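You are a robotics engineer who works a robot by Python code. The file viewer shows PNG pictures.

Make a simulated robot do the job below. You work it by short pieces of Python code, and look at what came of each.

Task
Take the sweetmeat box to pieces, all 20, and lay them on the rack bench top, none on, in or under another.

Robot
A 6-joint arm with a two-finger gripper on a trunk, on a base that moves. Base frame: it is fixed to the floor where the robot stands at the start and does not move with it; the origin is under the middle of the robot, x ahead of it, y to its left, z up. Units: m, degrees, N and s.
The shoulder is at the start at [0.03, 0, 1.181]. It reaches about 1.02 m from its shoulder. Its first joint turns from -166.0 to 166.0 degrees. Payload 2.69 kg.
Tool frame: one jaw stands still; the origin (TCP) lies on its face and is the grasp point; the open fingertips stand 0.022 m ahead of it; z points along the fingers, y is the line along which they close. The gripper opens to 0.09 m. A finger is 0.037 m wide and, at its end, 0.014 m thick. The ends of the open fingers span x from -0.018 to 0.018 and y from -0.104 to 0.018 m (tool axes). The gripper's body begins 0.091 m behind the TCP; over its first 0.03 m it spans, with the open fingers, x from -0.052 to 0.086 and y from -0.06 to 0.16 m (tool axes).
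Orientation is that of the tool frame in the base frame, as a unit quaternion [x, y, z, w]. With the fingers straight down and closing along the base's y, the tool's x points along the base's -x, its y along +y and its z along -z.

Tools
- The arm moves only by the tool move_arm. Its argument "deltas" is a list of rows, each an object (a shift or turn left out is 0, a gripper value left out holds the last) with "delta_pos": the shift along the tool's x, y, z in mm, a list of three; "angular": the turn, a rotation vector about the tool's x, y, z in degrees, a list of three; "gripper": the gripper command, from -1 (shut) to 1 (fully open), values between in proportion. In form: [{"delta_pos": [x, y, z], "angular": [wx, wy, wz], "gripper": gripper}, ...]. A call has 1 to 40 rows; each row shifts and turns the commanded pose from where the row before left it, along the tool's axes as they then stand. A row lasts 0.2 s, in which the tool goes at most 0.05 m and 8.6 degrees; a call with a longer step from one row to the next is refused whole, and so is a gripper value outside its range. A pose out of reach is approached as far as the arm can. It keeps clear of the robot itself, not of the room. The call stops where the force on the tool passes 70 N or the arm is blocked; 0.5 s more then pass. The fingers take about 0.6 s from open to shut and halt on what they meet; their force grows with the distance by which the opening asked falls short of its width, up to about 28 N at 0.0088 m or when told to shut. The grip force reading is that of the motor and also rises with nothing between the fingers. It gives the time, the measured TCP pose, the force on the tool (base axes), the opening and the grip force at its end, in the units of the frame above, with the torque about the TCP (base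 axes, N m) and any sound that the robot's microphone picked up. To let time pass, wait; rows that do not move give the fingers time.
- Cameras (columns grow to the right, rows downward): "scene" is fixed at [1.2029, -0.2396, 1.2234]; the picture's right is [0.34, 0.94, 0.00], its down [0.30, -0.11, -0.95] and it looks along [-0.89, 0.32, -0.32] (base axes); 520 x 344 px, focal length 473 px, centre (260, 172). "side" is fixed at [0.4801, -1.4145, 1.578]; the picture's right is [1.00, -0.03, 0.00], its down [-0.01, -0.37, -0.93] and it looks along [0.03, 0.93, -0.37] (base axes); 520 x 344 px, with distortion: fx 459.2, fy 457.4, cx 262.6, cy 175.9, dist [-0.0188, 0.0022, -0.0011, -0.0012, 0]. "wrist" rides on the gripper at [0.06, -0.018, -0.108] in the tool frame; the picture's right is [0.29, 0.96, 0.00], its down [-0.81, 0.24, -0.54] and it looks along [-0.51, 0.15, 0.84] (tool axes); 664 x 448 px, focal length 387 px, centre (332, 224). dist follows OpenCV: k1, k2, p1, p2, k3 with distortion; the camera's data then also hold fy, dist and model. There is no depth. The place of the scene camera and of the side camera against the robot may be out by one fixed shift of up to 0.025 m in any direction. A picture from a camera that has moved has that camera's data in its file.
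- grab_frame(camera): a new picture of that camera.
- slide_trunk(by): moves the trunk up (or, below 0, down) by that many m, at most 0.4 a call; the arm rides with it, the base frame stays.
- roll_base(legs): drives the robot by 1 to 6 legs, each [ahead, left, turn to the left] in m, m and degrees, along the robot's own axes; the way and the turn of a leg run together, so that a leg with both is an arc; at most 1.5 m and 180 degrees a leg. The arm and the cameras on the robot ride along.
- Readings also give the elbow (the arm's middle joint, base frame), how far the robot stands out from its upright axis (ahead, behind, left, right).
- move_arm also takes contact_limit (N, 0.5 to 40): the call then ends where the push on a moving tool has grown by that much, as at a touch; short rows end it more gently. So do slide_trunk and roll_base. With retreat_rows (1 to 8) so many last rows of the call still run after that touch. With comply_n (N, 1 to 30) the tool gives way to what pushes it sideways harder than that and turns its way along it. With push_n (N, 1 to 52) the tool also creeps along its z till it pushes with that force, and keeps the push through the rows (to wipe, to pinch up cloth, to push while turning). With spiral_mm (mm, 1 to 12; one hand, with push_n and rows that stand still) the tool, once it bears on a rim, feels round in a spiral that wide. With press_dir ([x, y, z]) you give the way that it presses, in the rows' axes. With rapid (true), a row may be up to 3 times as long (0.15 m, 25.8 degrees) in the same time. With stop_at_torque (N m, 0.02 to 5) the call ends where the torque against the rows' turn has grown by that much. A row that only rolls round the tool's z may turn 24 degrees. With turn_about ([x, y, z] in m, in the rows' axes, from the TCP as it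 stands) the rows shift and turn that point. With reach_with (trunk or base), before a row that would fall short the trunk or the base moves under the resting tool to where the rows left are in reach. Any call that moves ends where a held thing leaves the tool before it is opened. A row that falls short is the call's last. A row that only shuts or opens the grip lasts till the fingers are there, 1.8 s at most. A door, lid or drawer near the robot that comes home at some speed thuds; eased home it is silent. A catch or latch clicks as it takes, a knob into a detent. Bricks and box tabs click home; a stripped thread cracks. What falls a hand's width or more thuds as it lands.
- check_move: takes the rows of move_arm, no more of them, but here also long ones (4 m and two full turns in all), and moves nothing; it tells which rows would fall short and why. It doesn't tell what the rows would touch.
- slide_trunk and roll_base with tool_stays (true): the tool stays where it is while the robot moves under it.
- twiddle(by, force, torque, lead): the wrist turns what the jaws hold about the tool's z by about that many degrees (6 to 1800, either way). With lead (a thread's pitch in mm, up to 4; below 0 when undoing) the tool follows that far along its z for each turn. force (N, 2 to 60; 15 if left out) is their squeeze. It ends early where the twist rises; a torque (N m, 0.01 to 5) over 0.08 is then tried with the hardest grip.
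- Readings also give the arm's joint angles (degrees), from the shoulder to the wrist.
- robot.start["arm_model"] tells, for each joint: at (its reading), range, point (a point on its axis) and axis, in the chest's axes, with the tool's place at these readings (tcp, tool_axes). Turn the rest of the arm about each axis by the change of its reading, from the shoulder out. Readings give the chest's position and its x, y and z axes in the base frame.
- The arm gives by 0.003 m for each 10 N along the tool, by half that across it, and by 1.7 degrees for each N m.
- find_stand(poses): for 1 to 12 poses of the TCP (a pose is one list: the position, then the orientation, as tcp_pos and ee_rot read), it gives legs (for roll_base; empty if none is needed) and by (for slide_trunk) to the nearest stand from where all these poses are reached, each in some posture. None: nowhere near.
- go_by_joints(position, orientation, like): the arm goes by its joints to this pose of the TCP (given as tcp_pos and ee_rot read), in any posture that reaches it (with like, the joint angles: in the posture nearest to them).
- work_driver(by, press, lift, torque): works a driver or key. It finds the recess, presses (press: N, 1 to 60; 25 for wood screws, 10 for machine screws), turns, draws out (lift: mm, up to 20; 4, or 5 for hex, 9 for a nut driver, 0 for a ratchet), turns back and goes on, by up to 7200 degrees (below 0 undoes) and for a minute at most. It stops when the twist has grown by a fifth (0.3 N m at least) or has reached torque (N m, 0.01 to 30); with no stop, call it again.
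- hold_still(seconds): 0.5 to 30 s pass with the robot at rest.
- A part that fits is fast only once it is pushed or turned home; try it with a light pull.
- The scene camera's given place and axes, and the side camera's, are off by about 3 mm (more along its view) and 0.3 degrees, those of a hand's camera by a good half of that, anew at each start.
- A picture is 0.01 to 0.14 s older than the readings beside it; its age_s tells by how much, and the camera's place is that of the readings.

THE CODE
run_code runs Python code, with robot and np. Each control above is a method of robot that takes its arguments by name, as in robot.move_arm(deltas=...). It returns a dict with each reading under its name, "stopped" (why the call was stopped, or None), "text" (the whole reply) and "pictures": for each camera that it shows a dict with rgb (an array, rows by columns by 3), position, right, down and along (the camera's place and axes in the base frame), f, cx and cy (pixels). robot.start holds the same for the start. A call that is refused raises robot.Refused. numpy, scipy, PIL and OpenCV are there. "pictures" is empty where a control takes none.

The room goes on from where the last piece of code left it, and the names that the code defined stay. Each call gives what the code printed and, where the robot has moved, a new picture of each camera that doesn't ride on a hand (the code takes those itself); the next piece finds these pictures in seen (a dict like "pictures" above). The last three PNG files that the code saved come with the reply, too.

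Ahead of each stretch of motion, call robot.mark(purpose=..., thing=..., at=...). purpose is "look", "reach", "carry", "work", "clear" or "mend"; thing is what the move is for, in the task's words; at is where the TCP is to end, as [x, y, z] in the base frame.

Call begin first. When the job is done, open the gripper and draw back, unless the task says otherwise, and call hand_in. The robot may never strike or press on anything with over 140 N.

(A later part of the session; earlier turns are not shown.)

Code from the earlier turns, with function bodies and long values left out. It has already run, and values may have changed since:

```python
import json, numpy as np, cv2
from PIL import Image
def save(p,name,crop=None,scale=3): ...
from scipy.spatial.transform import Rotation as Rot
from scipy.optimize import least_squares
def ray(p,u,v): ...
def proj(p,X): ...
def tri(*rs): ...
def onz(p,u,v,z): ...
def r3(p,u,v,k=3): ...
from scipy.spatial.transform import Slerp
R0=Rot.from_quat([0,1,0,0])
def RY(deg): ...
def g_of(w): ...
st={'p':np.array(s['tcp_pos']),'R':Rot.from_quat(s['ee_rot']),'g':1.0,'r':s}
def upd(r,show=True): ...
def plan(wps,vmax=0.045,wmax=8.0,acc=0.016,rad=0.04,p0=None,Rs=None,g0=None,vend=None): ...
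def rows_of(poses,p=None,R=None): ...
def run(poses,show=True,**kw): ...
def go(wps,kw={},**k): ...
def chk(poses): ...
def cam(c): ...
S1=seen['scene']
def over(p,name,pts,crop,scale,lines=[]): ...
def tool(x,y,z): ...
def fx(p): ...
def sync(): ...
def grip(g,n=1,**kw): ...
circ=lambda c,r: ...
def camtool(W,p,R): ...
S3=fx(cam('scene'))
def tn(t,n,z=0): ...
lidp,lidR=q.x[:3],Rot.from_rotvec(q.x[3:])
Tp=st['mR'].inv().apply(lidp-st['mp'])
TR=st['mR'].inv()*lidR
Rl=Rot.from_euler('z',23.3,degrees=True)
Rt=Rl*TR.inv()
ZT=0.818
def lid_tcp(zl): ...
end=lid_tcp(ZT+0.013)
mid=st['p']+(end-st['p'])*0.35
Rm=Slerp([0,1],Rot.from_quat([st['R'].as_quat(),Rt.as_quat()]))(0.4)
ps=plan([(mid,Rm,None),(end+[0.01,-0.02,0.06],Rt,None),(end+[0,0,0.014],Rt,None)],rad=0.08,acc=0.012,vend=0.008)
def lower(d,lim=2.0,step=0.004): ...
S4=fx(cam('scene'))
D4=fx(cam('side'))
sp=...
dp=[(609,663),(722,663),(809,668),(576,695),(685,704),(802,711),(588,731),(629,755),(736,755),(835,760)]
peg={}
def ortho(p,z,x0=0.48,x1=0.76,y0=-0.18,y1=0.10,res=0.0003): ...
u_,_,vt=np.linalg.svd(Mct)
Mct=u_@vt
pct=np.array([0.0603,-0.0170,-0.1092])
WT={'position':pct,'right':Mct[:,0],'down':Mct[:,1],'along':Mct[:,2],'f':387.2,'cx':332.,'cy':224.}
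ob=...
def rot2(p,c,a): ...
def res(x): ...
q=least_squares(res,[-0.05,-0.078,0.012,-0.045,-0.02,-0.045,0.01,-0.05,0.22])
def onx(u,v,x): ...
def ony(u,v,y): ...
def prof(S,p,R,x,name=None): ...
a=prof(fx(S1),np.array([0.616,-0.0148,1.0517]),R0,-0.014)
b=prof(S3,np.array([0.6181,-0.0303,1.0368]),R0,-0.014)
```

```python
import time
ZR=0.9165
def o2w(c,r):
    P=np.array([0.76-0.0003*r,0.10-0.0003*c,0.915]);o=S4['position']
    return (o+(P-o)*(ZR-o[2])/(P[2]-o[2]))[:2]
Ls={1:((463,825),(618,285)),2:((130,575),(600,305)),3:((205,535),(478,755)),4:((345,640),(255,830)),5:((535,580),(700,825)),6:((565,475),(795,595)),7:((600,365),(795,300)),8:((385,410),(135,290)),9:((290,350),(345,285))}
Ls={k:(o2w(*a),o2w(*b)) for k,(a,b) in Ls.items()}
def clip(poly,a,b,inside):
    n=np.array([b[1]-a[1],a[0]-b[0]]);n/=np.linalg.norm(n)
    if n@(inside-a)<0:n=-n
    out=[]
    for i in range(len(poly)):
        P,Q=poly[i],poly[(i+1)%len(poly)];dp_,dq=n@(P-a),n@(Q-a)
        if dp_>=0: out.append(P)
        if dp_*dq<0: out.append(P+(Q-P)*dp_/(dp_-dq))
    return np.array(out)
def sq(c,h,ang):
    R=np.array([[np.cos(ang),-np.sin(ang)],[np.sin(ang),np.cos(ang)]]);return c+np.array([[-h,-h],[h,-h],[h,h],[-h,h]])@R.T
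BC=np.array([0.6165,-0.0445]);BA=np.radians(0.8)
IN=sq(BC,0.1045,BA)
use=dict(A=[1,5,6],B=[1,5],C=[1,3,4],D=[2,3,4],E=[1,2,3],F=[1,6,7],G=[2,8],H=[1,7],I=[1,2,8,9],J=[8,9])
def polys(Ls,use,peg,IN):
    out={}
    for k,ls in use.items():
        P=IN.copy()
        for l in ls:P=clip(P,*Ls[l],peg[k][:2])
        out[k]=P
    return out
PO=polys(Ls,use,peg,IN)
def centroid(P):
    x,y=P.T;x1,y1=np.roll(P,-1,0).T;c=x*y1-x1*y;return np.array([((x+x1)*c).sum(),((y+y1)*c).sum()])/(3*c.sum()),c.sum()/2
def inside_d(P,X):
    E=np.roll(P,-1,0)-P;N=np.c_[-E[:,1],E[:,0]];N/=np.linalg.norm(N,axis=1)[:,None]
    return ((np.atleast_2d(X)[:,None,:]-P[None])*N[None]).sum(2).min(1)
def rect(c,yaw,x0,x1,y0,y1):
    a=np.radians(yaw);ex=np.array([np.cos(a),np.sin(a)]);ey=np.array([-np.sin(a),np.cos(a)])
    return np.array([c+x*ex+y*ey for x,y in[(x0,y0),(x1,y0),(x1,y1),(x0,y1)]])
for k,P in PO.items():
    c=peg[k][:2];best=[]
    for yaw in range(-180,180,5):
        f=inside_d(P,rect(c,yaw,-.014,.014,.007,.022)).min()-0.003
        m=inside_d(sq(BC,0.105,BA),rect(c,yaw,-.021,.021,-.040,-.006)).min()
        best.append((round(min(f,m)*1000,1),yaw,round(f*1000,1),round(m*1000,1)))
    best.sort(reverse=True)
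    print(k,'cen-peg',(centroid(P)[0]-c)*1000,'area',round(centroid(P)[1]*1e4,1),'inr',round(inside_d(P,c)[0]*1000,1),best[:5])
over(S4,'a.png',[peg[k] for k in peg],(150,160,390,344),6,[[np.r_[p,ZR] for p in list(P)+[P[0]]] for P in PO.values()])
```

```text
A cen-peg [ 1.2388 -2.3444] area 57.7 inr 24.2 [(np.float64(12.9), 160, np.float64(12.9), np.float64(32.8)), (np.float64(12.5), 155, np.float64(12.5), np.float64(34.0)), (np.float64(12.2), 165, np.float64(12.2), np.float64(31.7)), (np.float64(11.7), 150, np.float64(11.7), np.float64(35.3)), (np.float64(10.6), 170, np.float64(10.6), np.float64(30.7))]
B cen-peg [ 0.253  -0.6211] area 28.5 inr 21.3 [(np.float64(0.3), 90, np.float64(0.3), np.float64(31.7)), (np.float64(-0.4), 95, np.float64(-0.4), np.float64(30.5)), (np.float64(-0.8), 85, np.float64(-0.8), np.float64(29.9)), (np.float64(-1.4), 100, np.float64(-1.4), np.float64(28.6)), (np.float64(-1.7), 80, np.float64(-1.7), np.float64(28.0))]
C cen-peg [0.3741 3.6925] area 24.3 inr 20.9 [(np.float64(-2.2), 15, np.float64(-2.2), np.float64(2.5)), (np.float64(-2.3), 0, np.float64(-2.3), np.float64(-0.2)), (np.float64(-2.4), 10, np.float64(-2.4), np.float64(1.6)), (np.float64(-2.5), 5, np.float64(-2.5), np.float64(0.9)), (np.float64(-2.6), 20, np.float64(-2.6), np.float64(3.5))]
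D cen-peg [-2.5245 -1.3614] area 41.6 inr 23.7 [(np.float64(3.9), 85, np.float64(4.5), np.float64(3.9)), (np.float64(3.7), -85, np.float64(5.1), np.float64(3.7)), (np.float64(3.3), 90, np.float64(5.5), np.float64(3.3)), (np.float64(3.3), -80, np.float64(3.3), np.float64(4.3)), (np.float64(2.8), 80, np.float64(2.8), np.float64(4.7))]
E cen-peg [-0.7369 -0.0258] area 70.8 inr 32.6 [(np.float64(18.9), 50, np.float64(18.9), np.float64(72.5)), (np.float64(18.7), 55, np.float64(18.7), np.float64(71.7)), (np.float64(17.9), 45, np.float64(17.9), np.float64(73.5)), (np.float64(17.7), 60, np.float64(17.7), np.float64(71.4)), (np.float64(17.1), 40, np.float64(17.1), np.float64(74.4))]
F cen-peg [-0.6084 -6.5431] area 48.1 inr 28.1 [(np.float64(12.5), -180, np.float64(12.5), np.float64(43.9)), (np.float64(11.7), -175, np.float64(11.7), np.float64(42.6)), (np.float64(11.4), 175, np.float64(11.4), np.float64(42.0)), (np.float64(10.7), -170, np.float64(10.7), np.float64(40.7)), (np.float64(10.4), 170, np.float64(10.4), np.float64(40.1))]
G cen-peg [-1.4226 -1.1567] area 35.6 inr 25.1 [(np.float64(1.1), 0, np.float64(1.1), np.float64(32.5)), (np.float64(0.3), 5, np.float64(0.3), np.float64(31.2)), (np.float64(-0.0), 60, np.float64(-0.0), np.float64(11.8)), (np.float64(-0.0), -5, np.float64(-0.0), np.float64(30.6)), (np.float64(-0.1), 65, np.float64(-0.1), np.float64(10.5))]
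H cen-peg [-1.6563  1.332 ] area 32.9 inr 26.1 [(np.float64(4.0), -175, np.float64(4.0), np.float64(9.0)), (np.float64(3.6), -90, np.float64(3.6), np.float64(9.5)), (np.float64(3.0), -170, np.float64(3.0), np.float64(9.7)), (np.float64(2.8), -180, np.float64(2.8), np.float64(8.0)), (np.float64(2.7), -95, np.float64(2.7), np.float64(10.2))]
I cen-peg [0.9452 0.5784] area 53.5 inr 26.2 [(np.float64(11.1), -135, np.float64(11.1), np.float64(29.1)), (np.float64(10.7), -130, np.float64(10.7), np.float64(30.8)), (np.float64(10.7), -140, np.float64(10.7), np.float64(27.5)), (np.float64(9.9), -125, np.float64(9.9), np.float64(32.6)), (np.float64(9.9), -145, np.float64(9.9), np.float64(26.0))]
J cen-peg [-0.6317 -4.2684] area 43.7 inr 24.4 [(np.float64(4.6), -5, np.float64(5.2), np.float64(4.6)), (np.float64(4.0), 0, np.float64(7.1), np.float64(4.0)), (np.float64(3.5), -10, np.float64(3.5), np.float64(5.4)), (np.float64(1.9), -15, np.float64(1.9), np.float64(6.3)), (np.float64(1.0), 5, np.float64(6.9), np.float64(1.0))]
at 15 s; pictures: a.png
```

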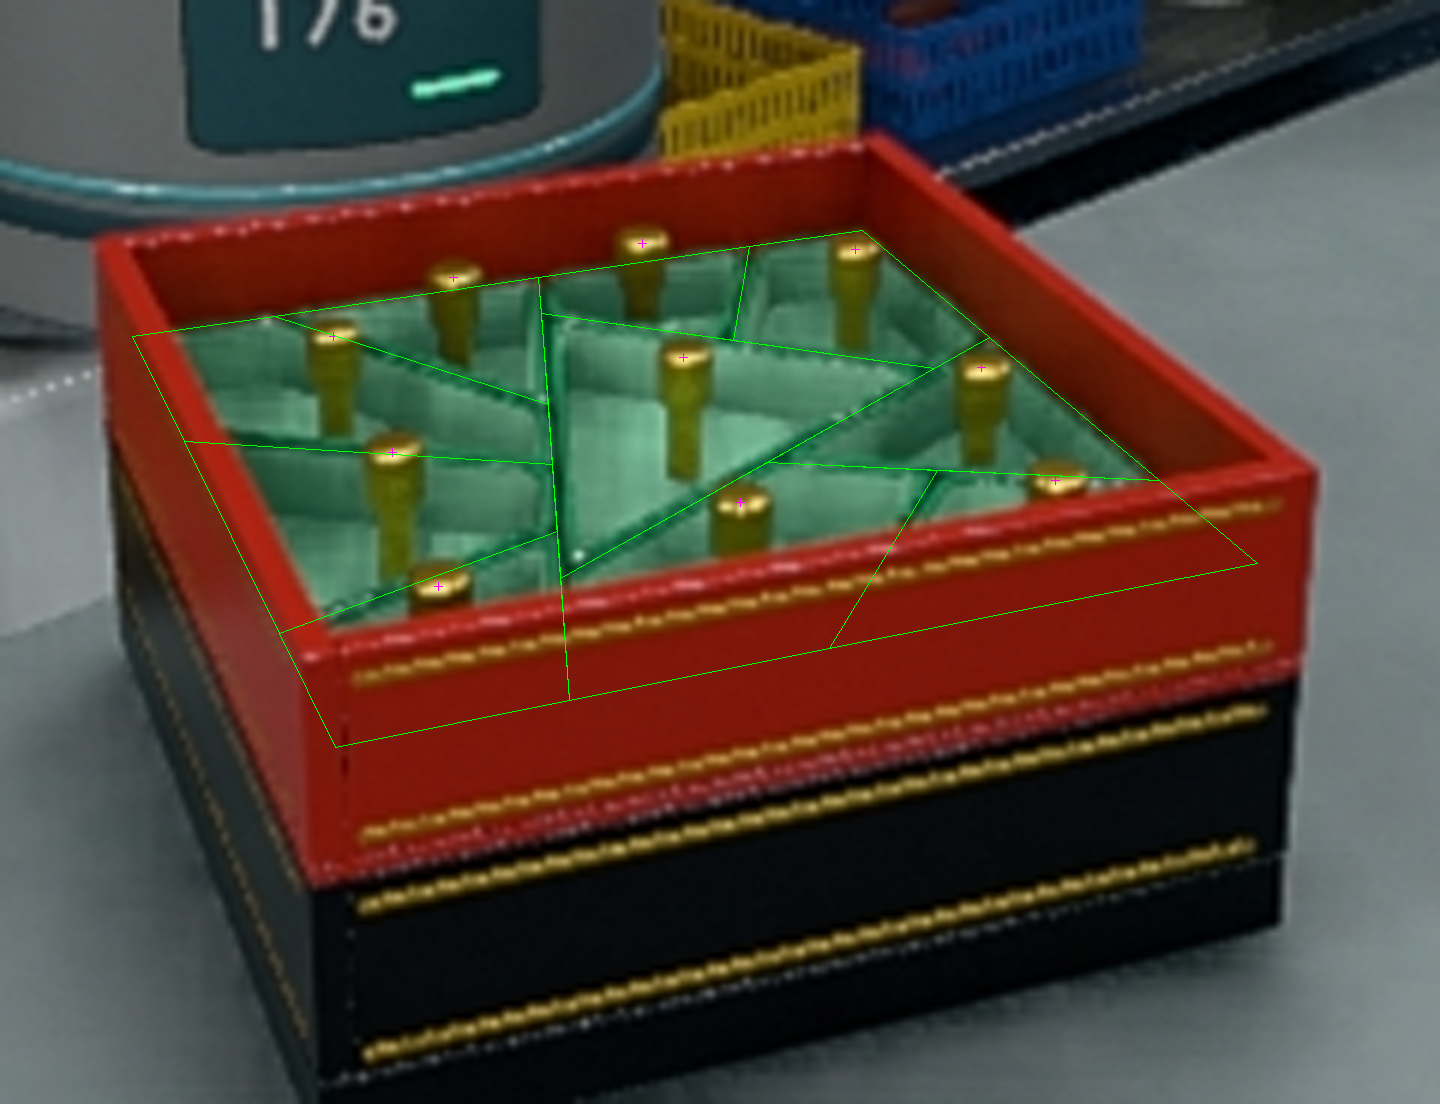

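```python
def camz(W,u,v,z): return onz(W,u,v,z)
print('knob in tool',[ (lambda o,d:o+d*(z-o[2])/d[2])(*ray(WT,585/2,407/2)) for z in(-0.005,-0.003)])
robot.mark(purpose='clear',thing='lid of the sweetmeat box',at=(st['p']+[0,0,0.06]).tolist())
grip(g_of(0.045))
yawE=35;RE=RY(yawE)
p0=st['p'].copy();away=st['R'].apply([0,0.004,0])
h1=np.array([0.555,-0.055,1.065])
ps=plan([(p0+away+[0,0,0.008],None,None),(p0+away+[0.005,-0.01,0.09],None,None),([0.42,0.33,1.06],RY(30),g_of(0.07)),(h1,RE,g_of(0.07))],rad=0.06)
print(len(ps),chk(ps))
robot.mark(purpose='reach',thing='middle dish of the upper tier',at=h1.tolist())
run(ps)
W5=cam('wrist');P5=(st['mp'].copy(),st['mR'])
over(W5,'a.png',[peg[k] for k in peg],(0,0,664,448),2,[[np.r_[p,ZR] for p in list(P)+[P[0]]] for P in PO.values()])
save(W5,'b.png',None,2)
save(seen['side'] if False else cam('side'),'c.png',(150,110,350,260),5)
```

```text
knob in tool [array([ 0.0006, -0.0119, -0.005 ]), array([-0.0006, -0.0118, -0.003 ])]
t 15.7 tcp [0.2372, 0.7212, 0.8569] ypr [22.8  2.4  4.9] F [-0.9, 0.1, 0.2] T [0.01, -0.04, -0.01] w 0.0442 gf 0.0 stop None J [-72.8, 71.2, 0.0, 53.0, 4.8, 51.6, 47.1]
    mean force: [0.0, 0.73, -1.27] | joints allow a turn about the tool's z of: [120.0, -220.0]
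24 every row is in reach
t 21.7 tcp [0.5544, -0.0572, 1.0645] ypr [34.7  0.  -0. ] F [-0.2, -0.2, -0.8] T [-0.02, -0.01, 0.02] w 0.0695 gf 0.1 stop None J [6.2, 26.7, 0.0, 105.4, 0.0, 47.8, -40.9]
    joints allow a turn about the tool's z of: [210.0, -130.0]
at 22 s; pictures: scene, side, a.png, b.png, c.png
```

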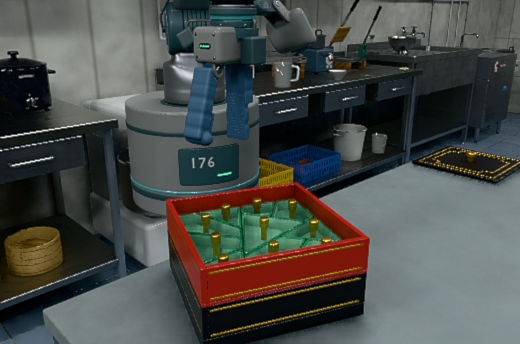

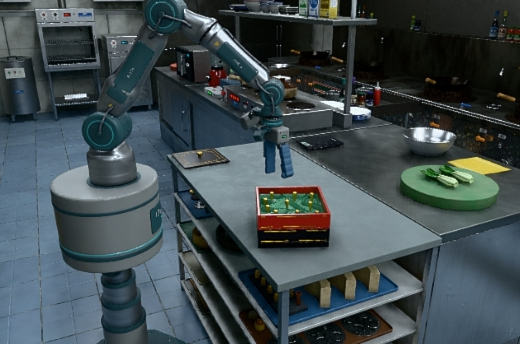

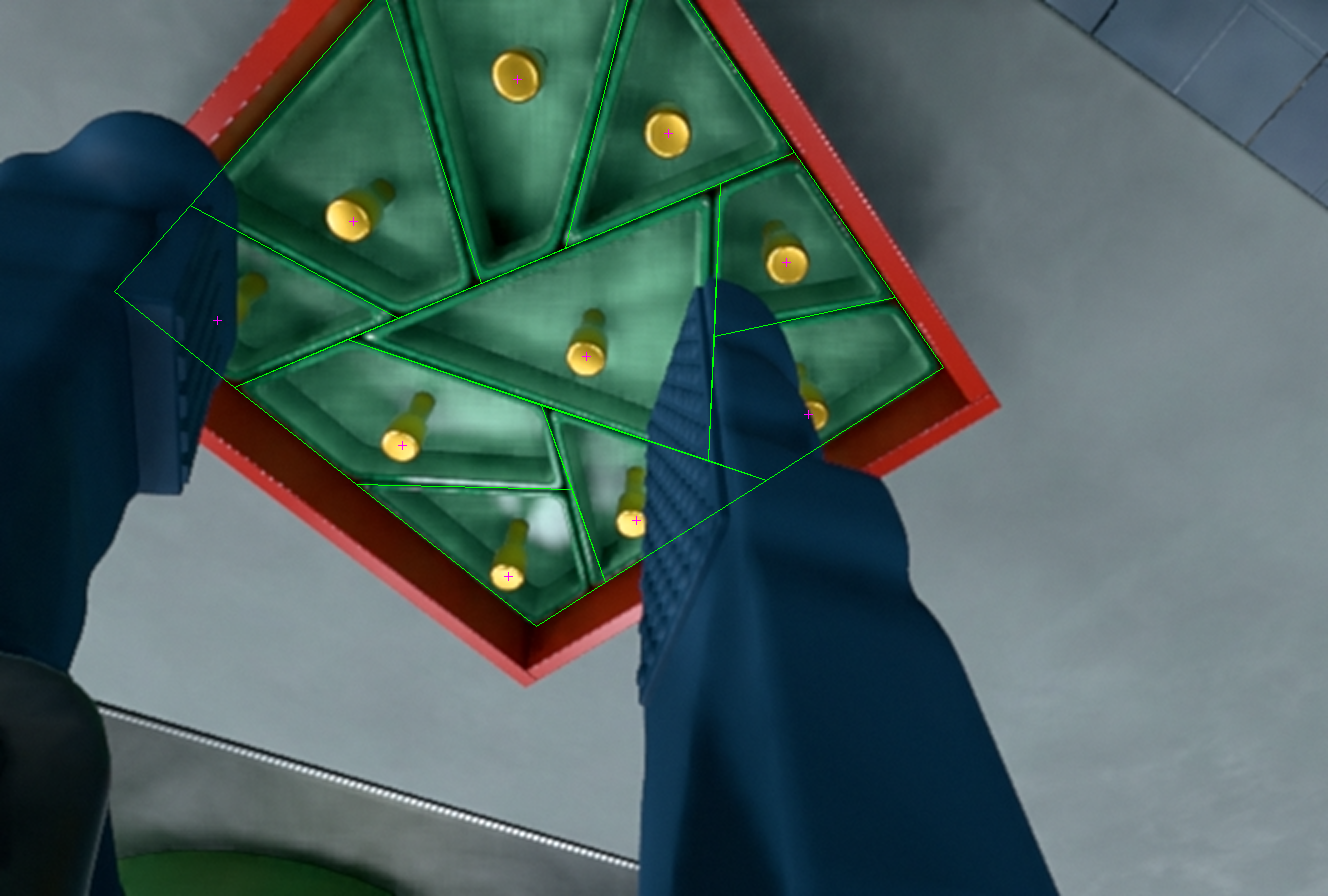

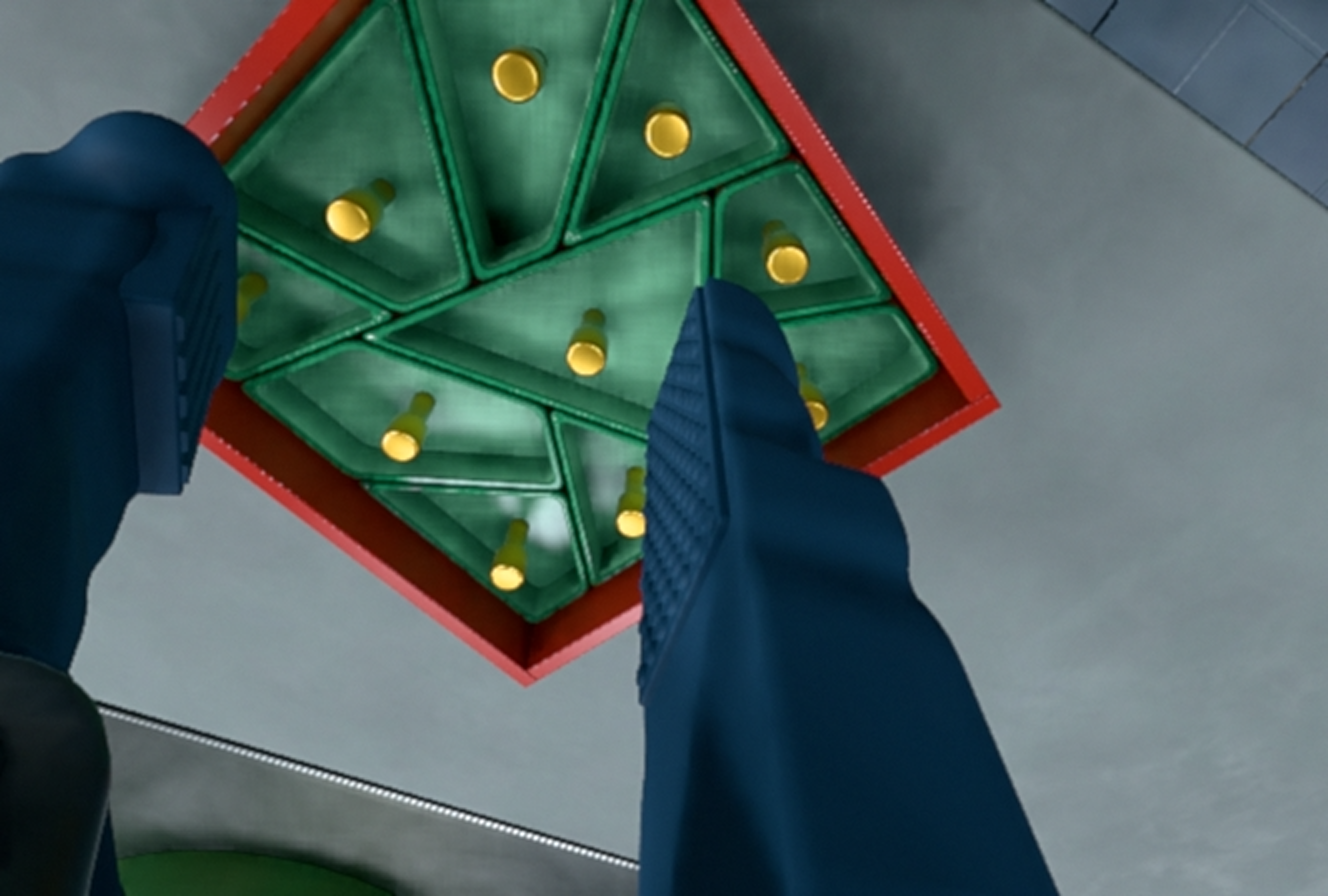

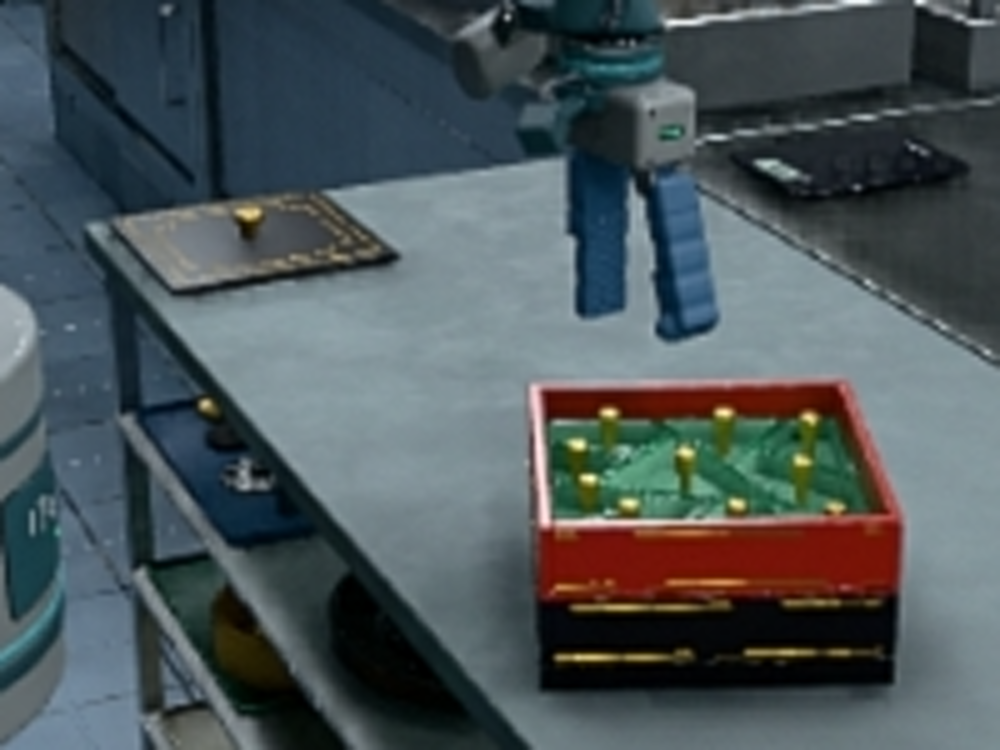

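```python
wp=dict(A=(516,76),B=(667,134),C=(787,265),E=(586,358),F=(348,220),G=(632,524),I=(400,447),J=(507,577))
for k,(u,v) in wp.items():
    X=tri(ray(W5,u/2,v/2),ray(S4,150+sp[k][0]/6,160+sp[k][1]/6));print(k,X,peg[k],onz(W5,u/2,v/2,0.932))
ZP=0.932
for k,(u,v) in wp.items(): peg[k]=onz(W5,u/2,v/2,ZP)
for k in 'DH': peg[k]=onz(S4,150+sp[k][0]/6,160+sp[k][1]/6,0.9325)
print(peg['D'],peg['H'])
# rim height from matching junctions
for a,b in [((562,247),(545,405)),((472,284),(550,465)),((714,193),(548,320)),((552,408),(775,463)),((563,490),(935,472))]:
    print(tri(ray(W5,a[0]/2,a[1]/2),ray(S4,150+b[0]/6,160+b[1]/6)))
print('rim corners',tri(ray(W5,999/2,406/2),ray(S4,150+874/6,160+134/6)),tri(ray(W5,526/2,686/2),ray(S4,150+1318/6,160+468/6)))
def orth_over(p,z,PO,pegs,name,x0=0.49,x1=0.745,y0=-0.172,y1=0.083,res=0.00022,extra=[]):
    a=ortho(p,z,x0,x1,y0,y1,res);a=np.clip(a*1.3,0,255).astype(np.uint8).copy()
    tf=lambda P:np.round(np.c_[(y1-np.atleast_2d(P)[:,1])/res,(x1-np.atleast_2d(P)[:,0])/res]).astype(np.int32)
    for k,P in PO.items():
        cv2.polylines(a,[tf(P)],True,(255,0,255),1)
    for k in pegs:
        c=tf(pegs[k][:2])[0];cv2.putText(a,k,tuple(int(x) for x in c),0,0.8,(255,255,255),2)
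    for P in extra: cv2.polylines(a,[tf(P)],True,(0,255,255),1)
    Image.fromarray(a).save(name)
Lw={1:((246,381),(795,156)),2:((362,340),(645,437)),5:((562,247),(628,0)),6:((472,284),(405,0)),7:((236,222),(393,313)),8:((552,408),(592,585)),9:((362,483),(563,490)),4:((782,318),(895,303))}
for k,(a,b) in Lw.items(): Ls[k]=(onz(W5,a[0]/2,a[1]/2,ZR)[:2],onz(W5,b[0]/2,b[1]/2,ZR)[:2])
Ls[3]=(onz(W5,714/2,193/2,ZR)[:2],Ls[3][0]+[0.001,-0.0005])
IN=sq(BC,0.104,BA)
PO=polys(Ls,use,peg,IN)
orth_over(W5,ZR,PO,peg,'a.png')
```

```text
A (array([ 0.5622, -0.1084,  0.9315]), [0.0005, 0.0005]) [ 0.5626 -0.1083  0.9309] [ 0.562  -0.1089  0.932 ]
B (array([ 0.5382, -0.07  ,  0.9331]), [0.0003, 0.0003]) [ 0.5379 -0.0702  0.9313] [ 0.5382 -0.0702  0.932 ]
C (array([ 0.5327, -0.0155,  0.9323]), [0.0002, 0.0002]) [ 0.5325 -0.0159  0.9314] [ 0.5327 -0.0152  0.932 ]
E (array([ 0.6049, -0.0307,  0.9325]), [0.0002, 0.0002]) [ 0.6048 -0.031   0.9312] [ 0.605  -0.0307  0.932 ]
F (array([ 0.6312, -0.1115,  0.9328]), [0.0007, 0.0007]) [ 0.6308 -0.1112  0.9314] [ 0.6314 -0.1122  0.932 ]
G (array([0.6379, 0.0335, 0.9338]), [0.0001, 0.0001]) [0.6363 0.034  0.9319] [0.6388 0.0344 0.932 ]
I (array([ 0.6818, -0.0464,  0.9335]), [0.0004, 0.0004]) [ 0.6816 -0.0464  0.9319] [ 0.6827 -0.0464  0.932 ]
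J (array([0.6959, 0.0232, 0.9334]), [0.0004, 0.0004]) [0.6957 0.0233 0.9321] [0.6968 0.0235 0.932 ]
[0.5567 0.0361 0.9325] [ 0.6921 -0.117   0.9325]
(array([ 0.5899, -0.0619,  0.9167]), [0.0, 0.0])
(array([ 0.6228, -0.0715,  0.9174]), [0.0003, 0.0003])
(array([ 0.5392, -0.0445,  0.916 ]), [0.0003, 0.0003])
(array([ 0.6355, -0.0185,  0.9152]), [0.0006, 0.0006])
(array([0.6573, 0.0123, 0.9175]), [0.0002, 0.0002])
rim corners (array([0.5027, 0.066 , 0.9426]), [0.0009, 0.0009]) (array([0.7277, 0.0692, 0.942 ]), [0.0004, 0.0004])
at 22 s; pictures: a.png
```

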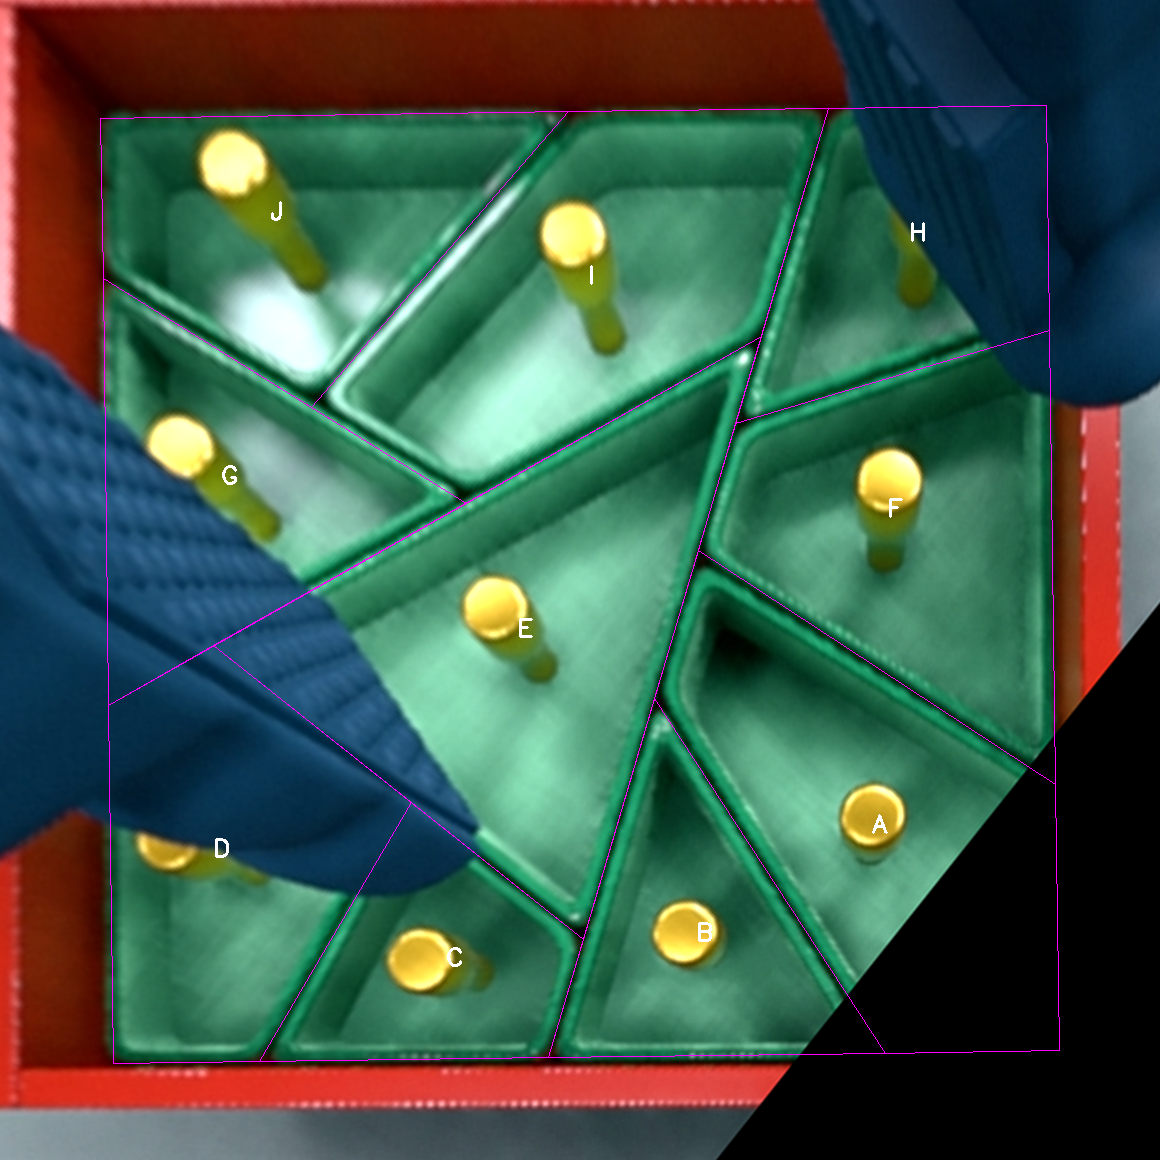

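```python
ZP=0.933
for k,(u,v) in wp.items(): peg[k]=onz(W5,u/2,v/2,ZP)
peg['D']=np.array([0.5572,0.0360,ZP]);peg['H']=np.array([0.6925,-0.1175,ZP])
BC=np.array([0.6163,-0.0440]);BA=np.radians(0.4);IN=sq(BC,0.1045,BA);WALL=sq(BC,0.105,BA)
PO=polys(Ls,use,peg,IN)
RP=0.0067
def foot(c,yaw,dx):
    a=np.radians(yaw);ex=np.array([np.cos(a),np.sin(a)]);ey=np.array([-np.sin(a),np.cos(a)])
    y0=RP+0.001
    return np.array([c+(x+dx)*ex+(y0+y)*ey for x,y in[(-.015,0),(.015,0),(.015,.012),(.012,.015),(-.012,.015),(-.015,.012)]])
def clear(P,c,yaw,dx,WALL=WALL,others=[]):
    f=inside_d(P,foot(c,yaw,dx)).min()-0.004
    f=min(f,inside_d(WALL,rect(c,yaw,dx-.016,dx+.016,RP,RP+.018)).min())
    M=rect(c,yaw,dx-.020,dx+.020,-.041,-.006)
    m=inside_d(WALL,M).min()
    for o in others: m=min(m,-inside_d(M,o[:2])[0]-RP)
    return f,m
def table(PO,peg,keys):
    for k in keys:
        P=PO[k];c=peg[k][:2];s_=''
        for yaw in range(-180,180,10):
            b=max((min(clear(P,c,yaw,dx))-0.1*abs(dx),dx) for dx in np.arange(-0.006,0.0061,0.002))
            v=min(clear(P,c,yaw,b[1]))
            if v>-0.0025: s_+=f' {yaw}:{v*1000:.1f}({b[1]*1000:.0f})'
        print(k,s_)
table(PO,peg,PO)
```

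```text
A  -180:8.6(6) -170:6.9(6) -160:5.1(6) -150:3.9(6) -140:3.4(6) -130:3.2(2) -120:3.6(0) -110:3.4(-6) -100:3.7(-6) -90:4.6(-6) -80:4.9(-4) -70:4.1(-2) -60:3.5(-2) -50:0.5(-2) -40:-2.4(-2) 0:-2.2(6) 70:-1.7(-6) 80:0.0(-6) 90:1.8(-6) 100:4.1(-6) 110:6.9(-6) 120:8.0(-4) 130:8.8(-4) 140:9.7(-2) 150:10.2(0) 160:9.8(2) 170:10.9(6)
B  60:-2.5(2) 70:-1.9(4) 80:-1.3(6) 90:-0.6(0) 100:-1.2(-6) 110:-1.6(-6) 120:-1.5(-4) 130:-2.1(-2)
C 
D  -100:1.5(4) -90:5.3(2) -80:3.4(4) -70:3.1(6) -60:2.5(6) -50:0.6(6) -40:-1.1(6) 40:-1.2(-6) 50:0.5(-6) 60:2.4(-6) 70:3.5(-6) 80:3.7(-2) 90:4.6(0) 100:0.5(-4) 110:-2.4(-6)
E  -180:4.9(-6) -170:5.3(-6) -160:6.5(-6) -150:6.8(-4) -140:6.6(-2) -130:6.6(0) -120:6.4(2) -110:6.4(4) -100:6.2(6) -90:4.9(6) -80:4.2(6) -70:4.2(6) -60:4.8(0) -50:4.2(-6) -40:4.2(-6) -30:5.0(-6) -20:6.4(-6) -10:8.1(-6) 0:10.1(-6) 10:10.6(-4) 20:11.5(-2) 30:12.7(0) 40:14.2(0) 50:16.0(0) 60:14.8(0) 70:13.7(0) 80:12.4(2) 90:11.3(4) 100:10.2(6) 110:9.4(6) 120:7.8(6) 130:6.1(6) 140:5.1(6) 150:4.9(6) 160:4.9(0) 170:5.1(-6)
F  -180:9.4(0) -170:8.2(-2) -160:7.4(-2) -150:6.4(0) -140:5.8(2) -130:5.0(4) -120:4.1(4) -110:3.8(6) -100:2.6(6) -90:2.1(6) -80:2.4(6) -70:2.2(0) -60:2.1(-6) -50:-0.2(-6) 50:-0.5(6) 60:1.2(4) 70:0.3(-2) 80:1.5(-6) 90:2.5(-6) 100:4.1(-6) 110:5.7(-6) 120:6.0(-4) 130:6.6(-2) 140:7.1(0) 150:7.6(2) 160:8.0(4) 170:8.4(4)
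G  -90:-1.7(-6) -80:-1.2(-6) -70:-1.7(-2) -60:-1.8(0) -50:-1.3(0) -40:-1.0(2) -30:-0.0(6) -20:-0.6(6) -10:-0.6(6) 0:0.0(0) 10:-0.6(-6) 20:-0.6(-6) 30:0.1(-6) 40:1.3(-6) 50:0.9(-4) 60:0.9(-2) 70:1.4(0) 80:1.7(2) 90:1.9(4) 100:0.2(0) 110:0.2(-6)
H  -180:3.7(0) -170:2.8(-4) -160:1.7(-2) -150:0.8(0) -140:0.7(0) -130:0.8(2) -120:0.2(2) -110:0.8(4) -100:1.4(6) -90:2.0(2) -80:0.1(2) -70:-2.0(0) 160:-1.8(2) 170:1.7(0)
I  -180:6.6(-6) -170:9.1(-6) -160:10.1(-4) -150:10.3(-2) -140:10.7(0) -130:10.9(2) -120:10.2(4) -110:9.3(6) -100:6.9(6) -90:5.0(6) -80:3.3(6) -70:1.9(6) -60:1.3(6) -50:1.3(6) -40:1.8(0) -30:1.3(-6) -20:1.4(-6) -10:2.2(-6) 0:3.6(-6) 10:5.3(-6) 20:5.5(-4) 30:5.0(-4) 40:0.9(-4) 50:-2.3(-4) 90:-1.8(0) 130:-1.5(6) 140:-2.0(2) 150:-0.5(-2) 160:1.7(-4) 170:4.7(-6)
J  -140:-2.0(6) -130:-0.8(6) -120:-2.3(6) -90:-2.5(0) -60:-2.4(-6) -50:-1.0(-6) -40:0.7(-6) -30:2.6(-6) -20:3.2(-4) -10:3.0(-2) 0:3.0(0) 10:0.2(-2)
at 22 s; pictures: none, as the robot has not moved
```

```python
def wcam(W):
    # wrist picture with the fixed hand-eye transform on the tracked pose
    q=dict(W);R=st['R'];q['position']=st['p']+R.apply(pct)
    q['right'],q['down'],q['along']=[R.apply(Mct[:,i]) for i in range(3)];return q
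def wpose(W):
    M=np.array([W['right'],W['down'],W['along']]).T
    R=Rot.from_matrix(M@Mct.T);return W['position']-R.apply(pct),R
def resync(W):
    p,R=wpose(W)
    st['p']=(p+st['mp'])/2;st['R']=Rot.from_quat([R.as_quat(),st['mR'].as_quat()]).mean()
def find_peg(W,X,name=None):
    res=0.0001;h=0.016
    a=ortho(W,X[2]-0.0008,X[0]-h,X[0]+h,X[1]-h,X[1]+h,res).astype(float)
    sc=np.clip(a[...,0]-0.5*a[...,2],0,None)
    sc=np.clip((a[...,0]-60)/110,0,1)*((a[...,0]-a[...,2]>25)|(a[...,0]>200))*(a[...,1]>0.55*a[...,0])
    r=int(RP/res);yy,xx=np.mgrid[-r-14:r+15,-r-14:r+15];d=np.hypot(yy,xx)
    K=((d<=r-2)&(d>r-22))/((d<=r-2)&(d>r-22)).sum()-((d>r+1)&(d<r+14))/((d>r+1)&(d<r+14)).sum()
    m=cv2.filter2D(sc.astype(np.float32),-1,K.astype(np.float32),borderType=cv2.BORDER_CONSTANT)
    i,j=np.unravel_index(np.argmax(m),m.shape)
    Y=np.array([X[0]+h-i*res,X[1]+h-j*res,X[2]])
    return Y,float(m.max())
def grasp_pos(c,R,dx,z,gap=0.001):
    # TCP so that the peg axis lies at tool y = face - radius - gap
    ey=R.apply([0,1,0]);ex=np.array([ey[1],-ey[0],0])
    p=np.r_[c[:2],z]+ey*(RP+gap-0.001)+ex*dx
    return p
RE=RY(40)
sync()
gp=grasp_pos(peg['E'],RE,0,0.932)
hov=gp+RE.apply([0,0.003,-0.036])
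robot.mark(purpose='reach',thing='middle dish of the upper tier',at=gp.tolist())
go([(hov,RE,g_of(0.026))],vend=0.01)
W=cam('wrist');resync(W);Wc=wcam(W)
Y,sc=find_peg(Wc,peg['E']);print(Y,sc,(Y-peg['E'])*1000)
over(Wc,'a.png',[Y],(0,0,664,448),2,[circ(Y,RP)]+[[np.r_[p,ZR] for p in list(P)+[P[0]]] for P in PO.values()])
save(cam('scene'),'b.png',(190,100,340,260),7)
```

```text
t 23.7 tcp [0.596, -0.0241, 0.9673] ypr [40.1  0.4 -0.2] F [0.2, -0.3, -0.2] T [0.02, -0.02, 0.05] w 0.0257 gf 0.0 stop None J [2.3, 40.0, 0.0, 99.3, -0.1, 40.9, -42.3]
    joints allow a turn about the tool's z of: [210.0, -130.0]
[ 0.6049 -0.0309  0.933 ] 0.5885066986083984 [0.3 0.2 0. ]
at 24 s; pictures: scene, side, a.png, b.png
```

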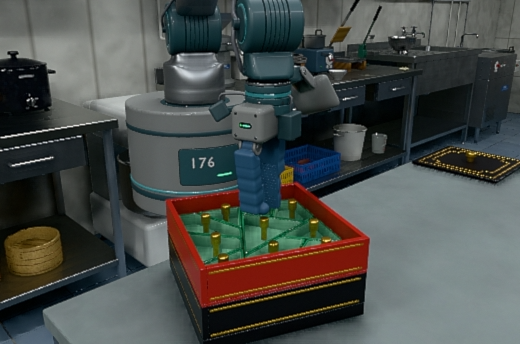

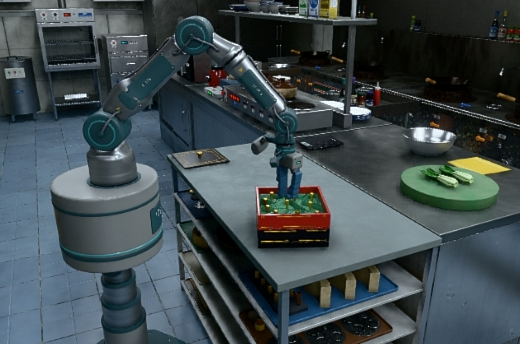

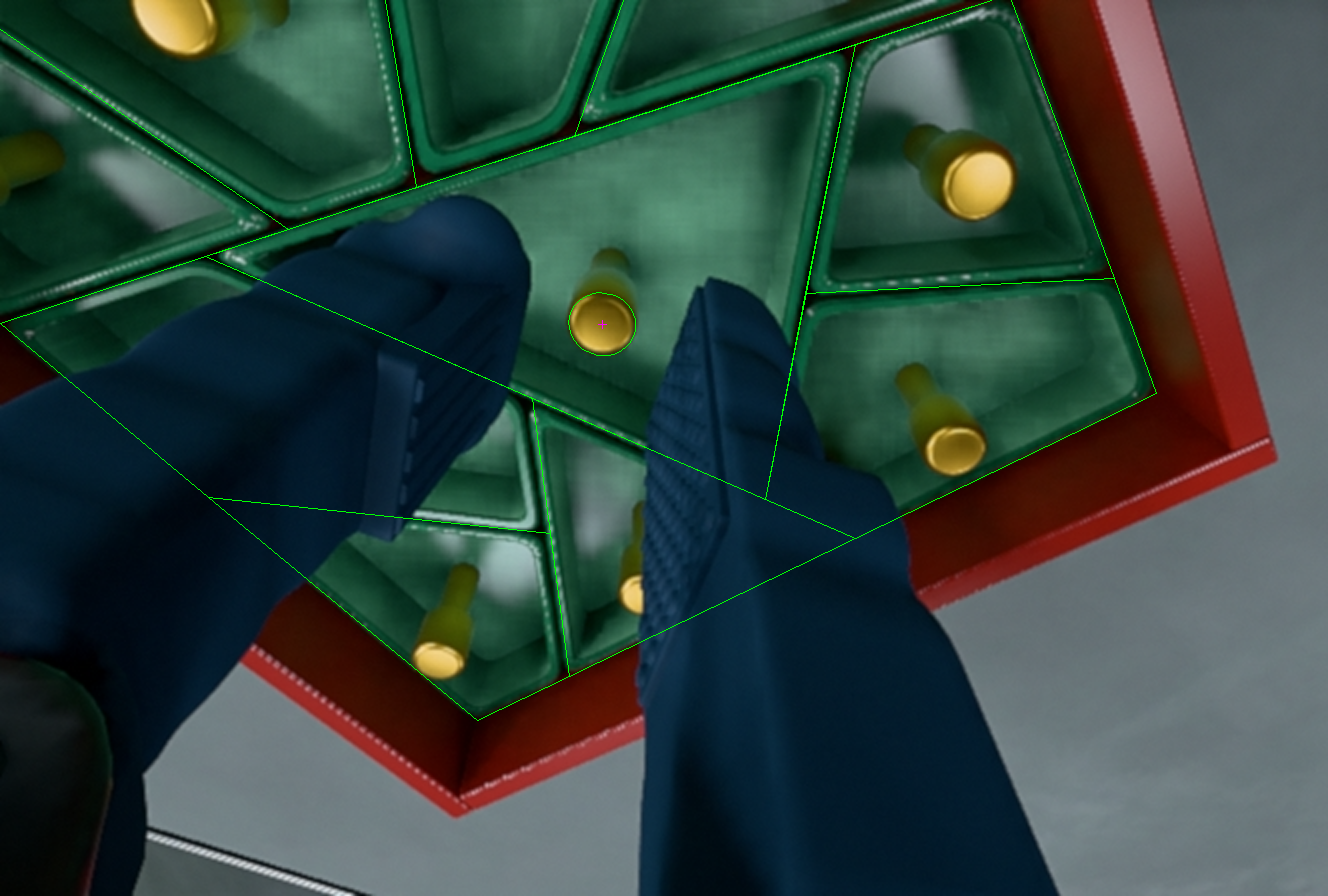

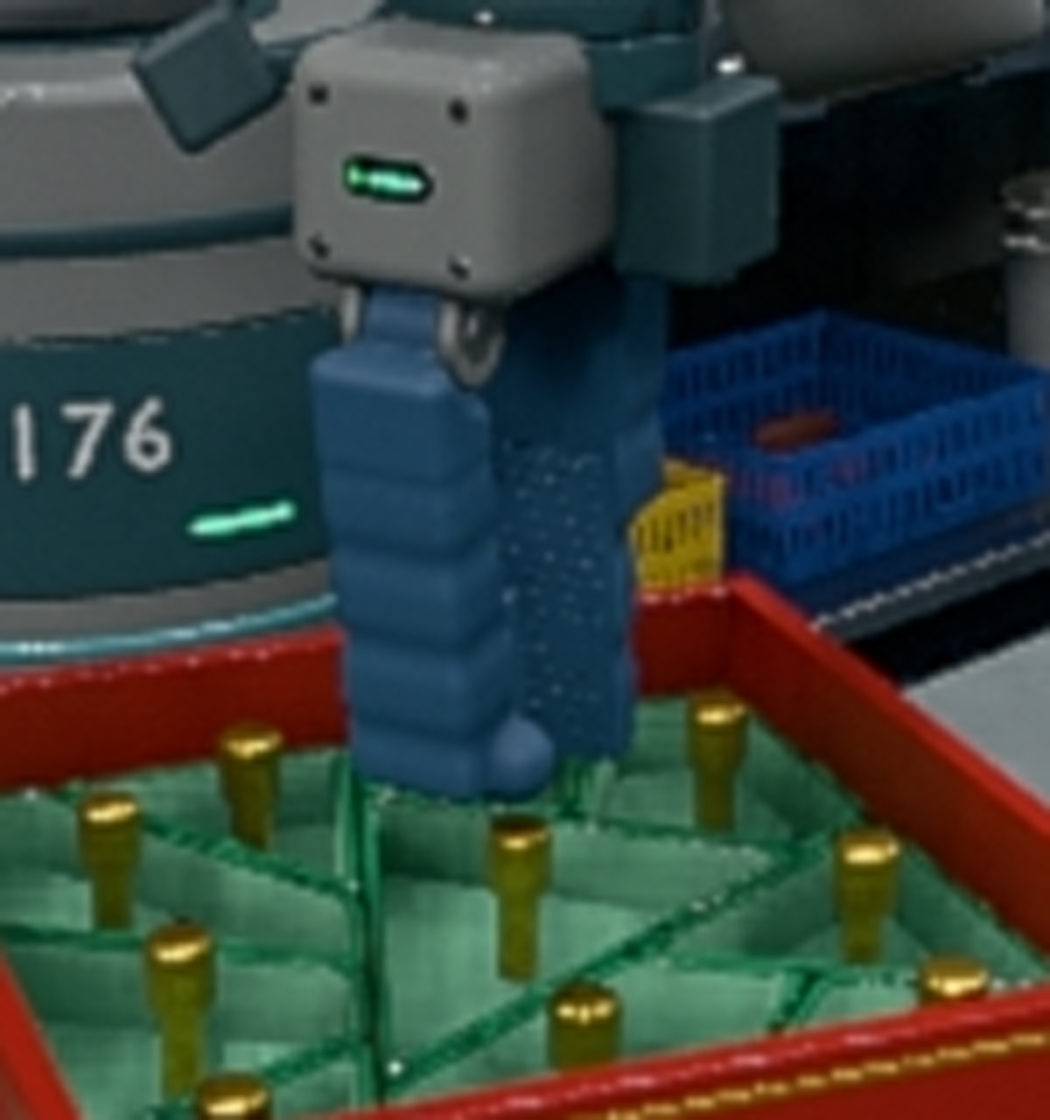

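```python
Wh_E=Wc
gp=grasp_pos(Y,RE,0,0.932)
go([(gp,RE,None)],acc=0.01,vend=0.006)
Wa=wcam(cam('wrist'))
grip(g_of(0.009))
Wb=wcam(cam('wrist'))
a=np.hstack([Wa['rgb'][60:300,170:450],Wb['rgb'][60:300,170:450]]);save(a,'a.png',None,3)
save(cam('scene'),'b.png',(210,160,320,260),10)
save(cam('side'),'c.png',(250,160,340,230),12)
```

```text
t 24.8 tcp [0.6005, -0.0237, 0.9327] ypr [40.1  0.1 -0.1] F [0.0, -0.1, -0.6] T [-0.04, 0.01, -0.02] w 0.0257 gf 0.0 stop None J [2.3, 43.7, 0.0, 99.0, -0.4, 37.2, -42.1]
    joints allow a turn about the tool's z of: [210.0, -130.0]
t 26.1 tcp [0.601, -0.0252, 0.9328] ypr [40.1  0.  -0. ] F [1.1, 1.0, 1.6] T [0.01, 0.03, 0.0] w 0.0126 gf 12.9 stop None J [2.5, 43.7, 0.0, 98.9, 0.0, 37.1, -42.6]
    mean force: [0.01, -0.15, 0.23] | joints allow a turn about the tool's z of: [210.0, -130.0]
at 26 s; pictures: scene, side, a.png, b.png, c.png
```

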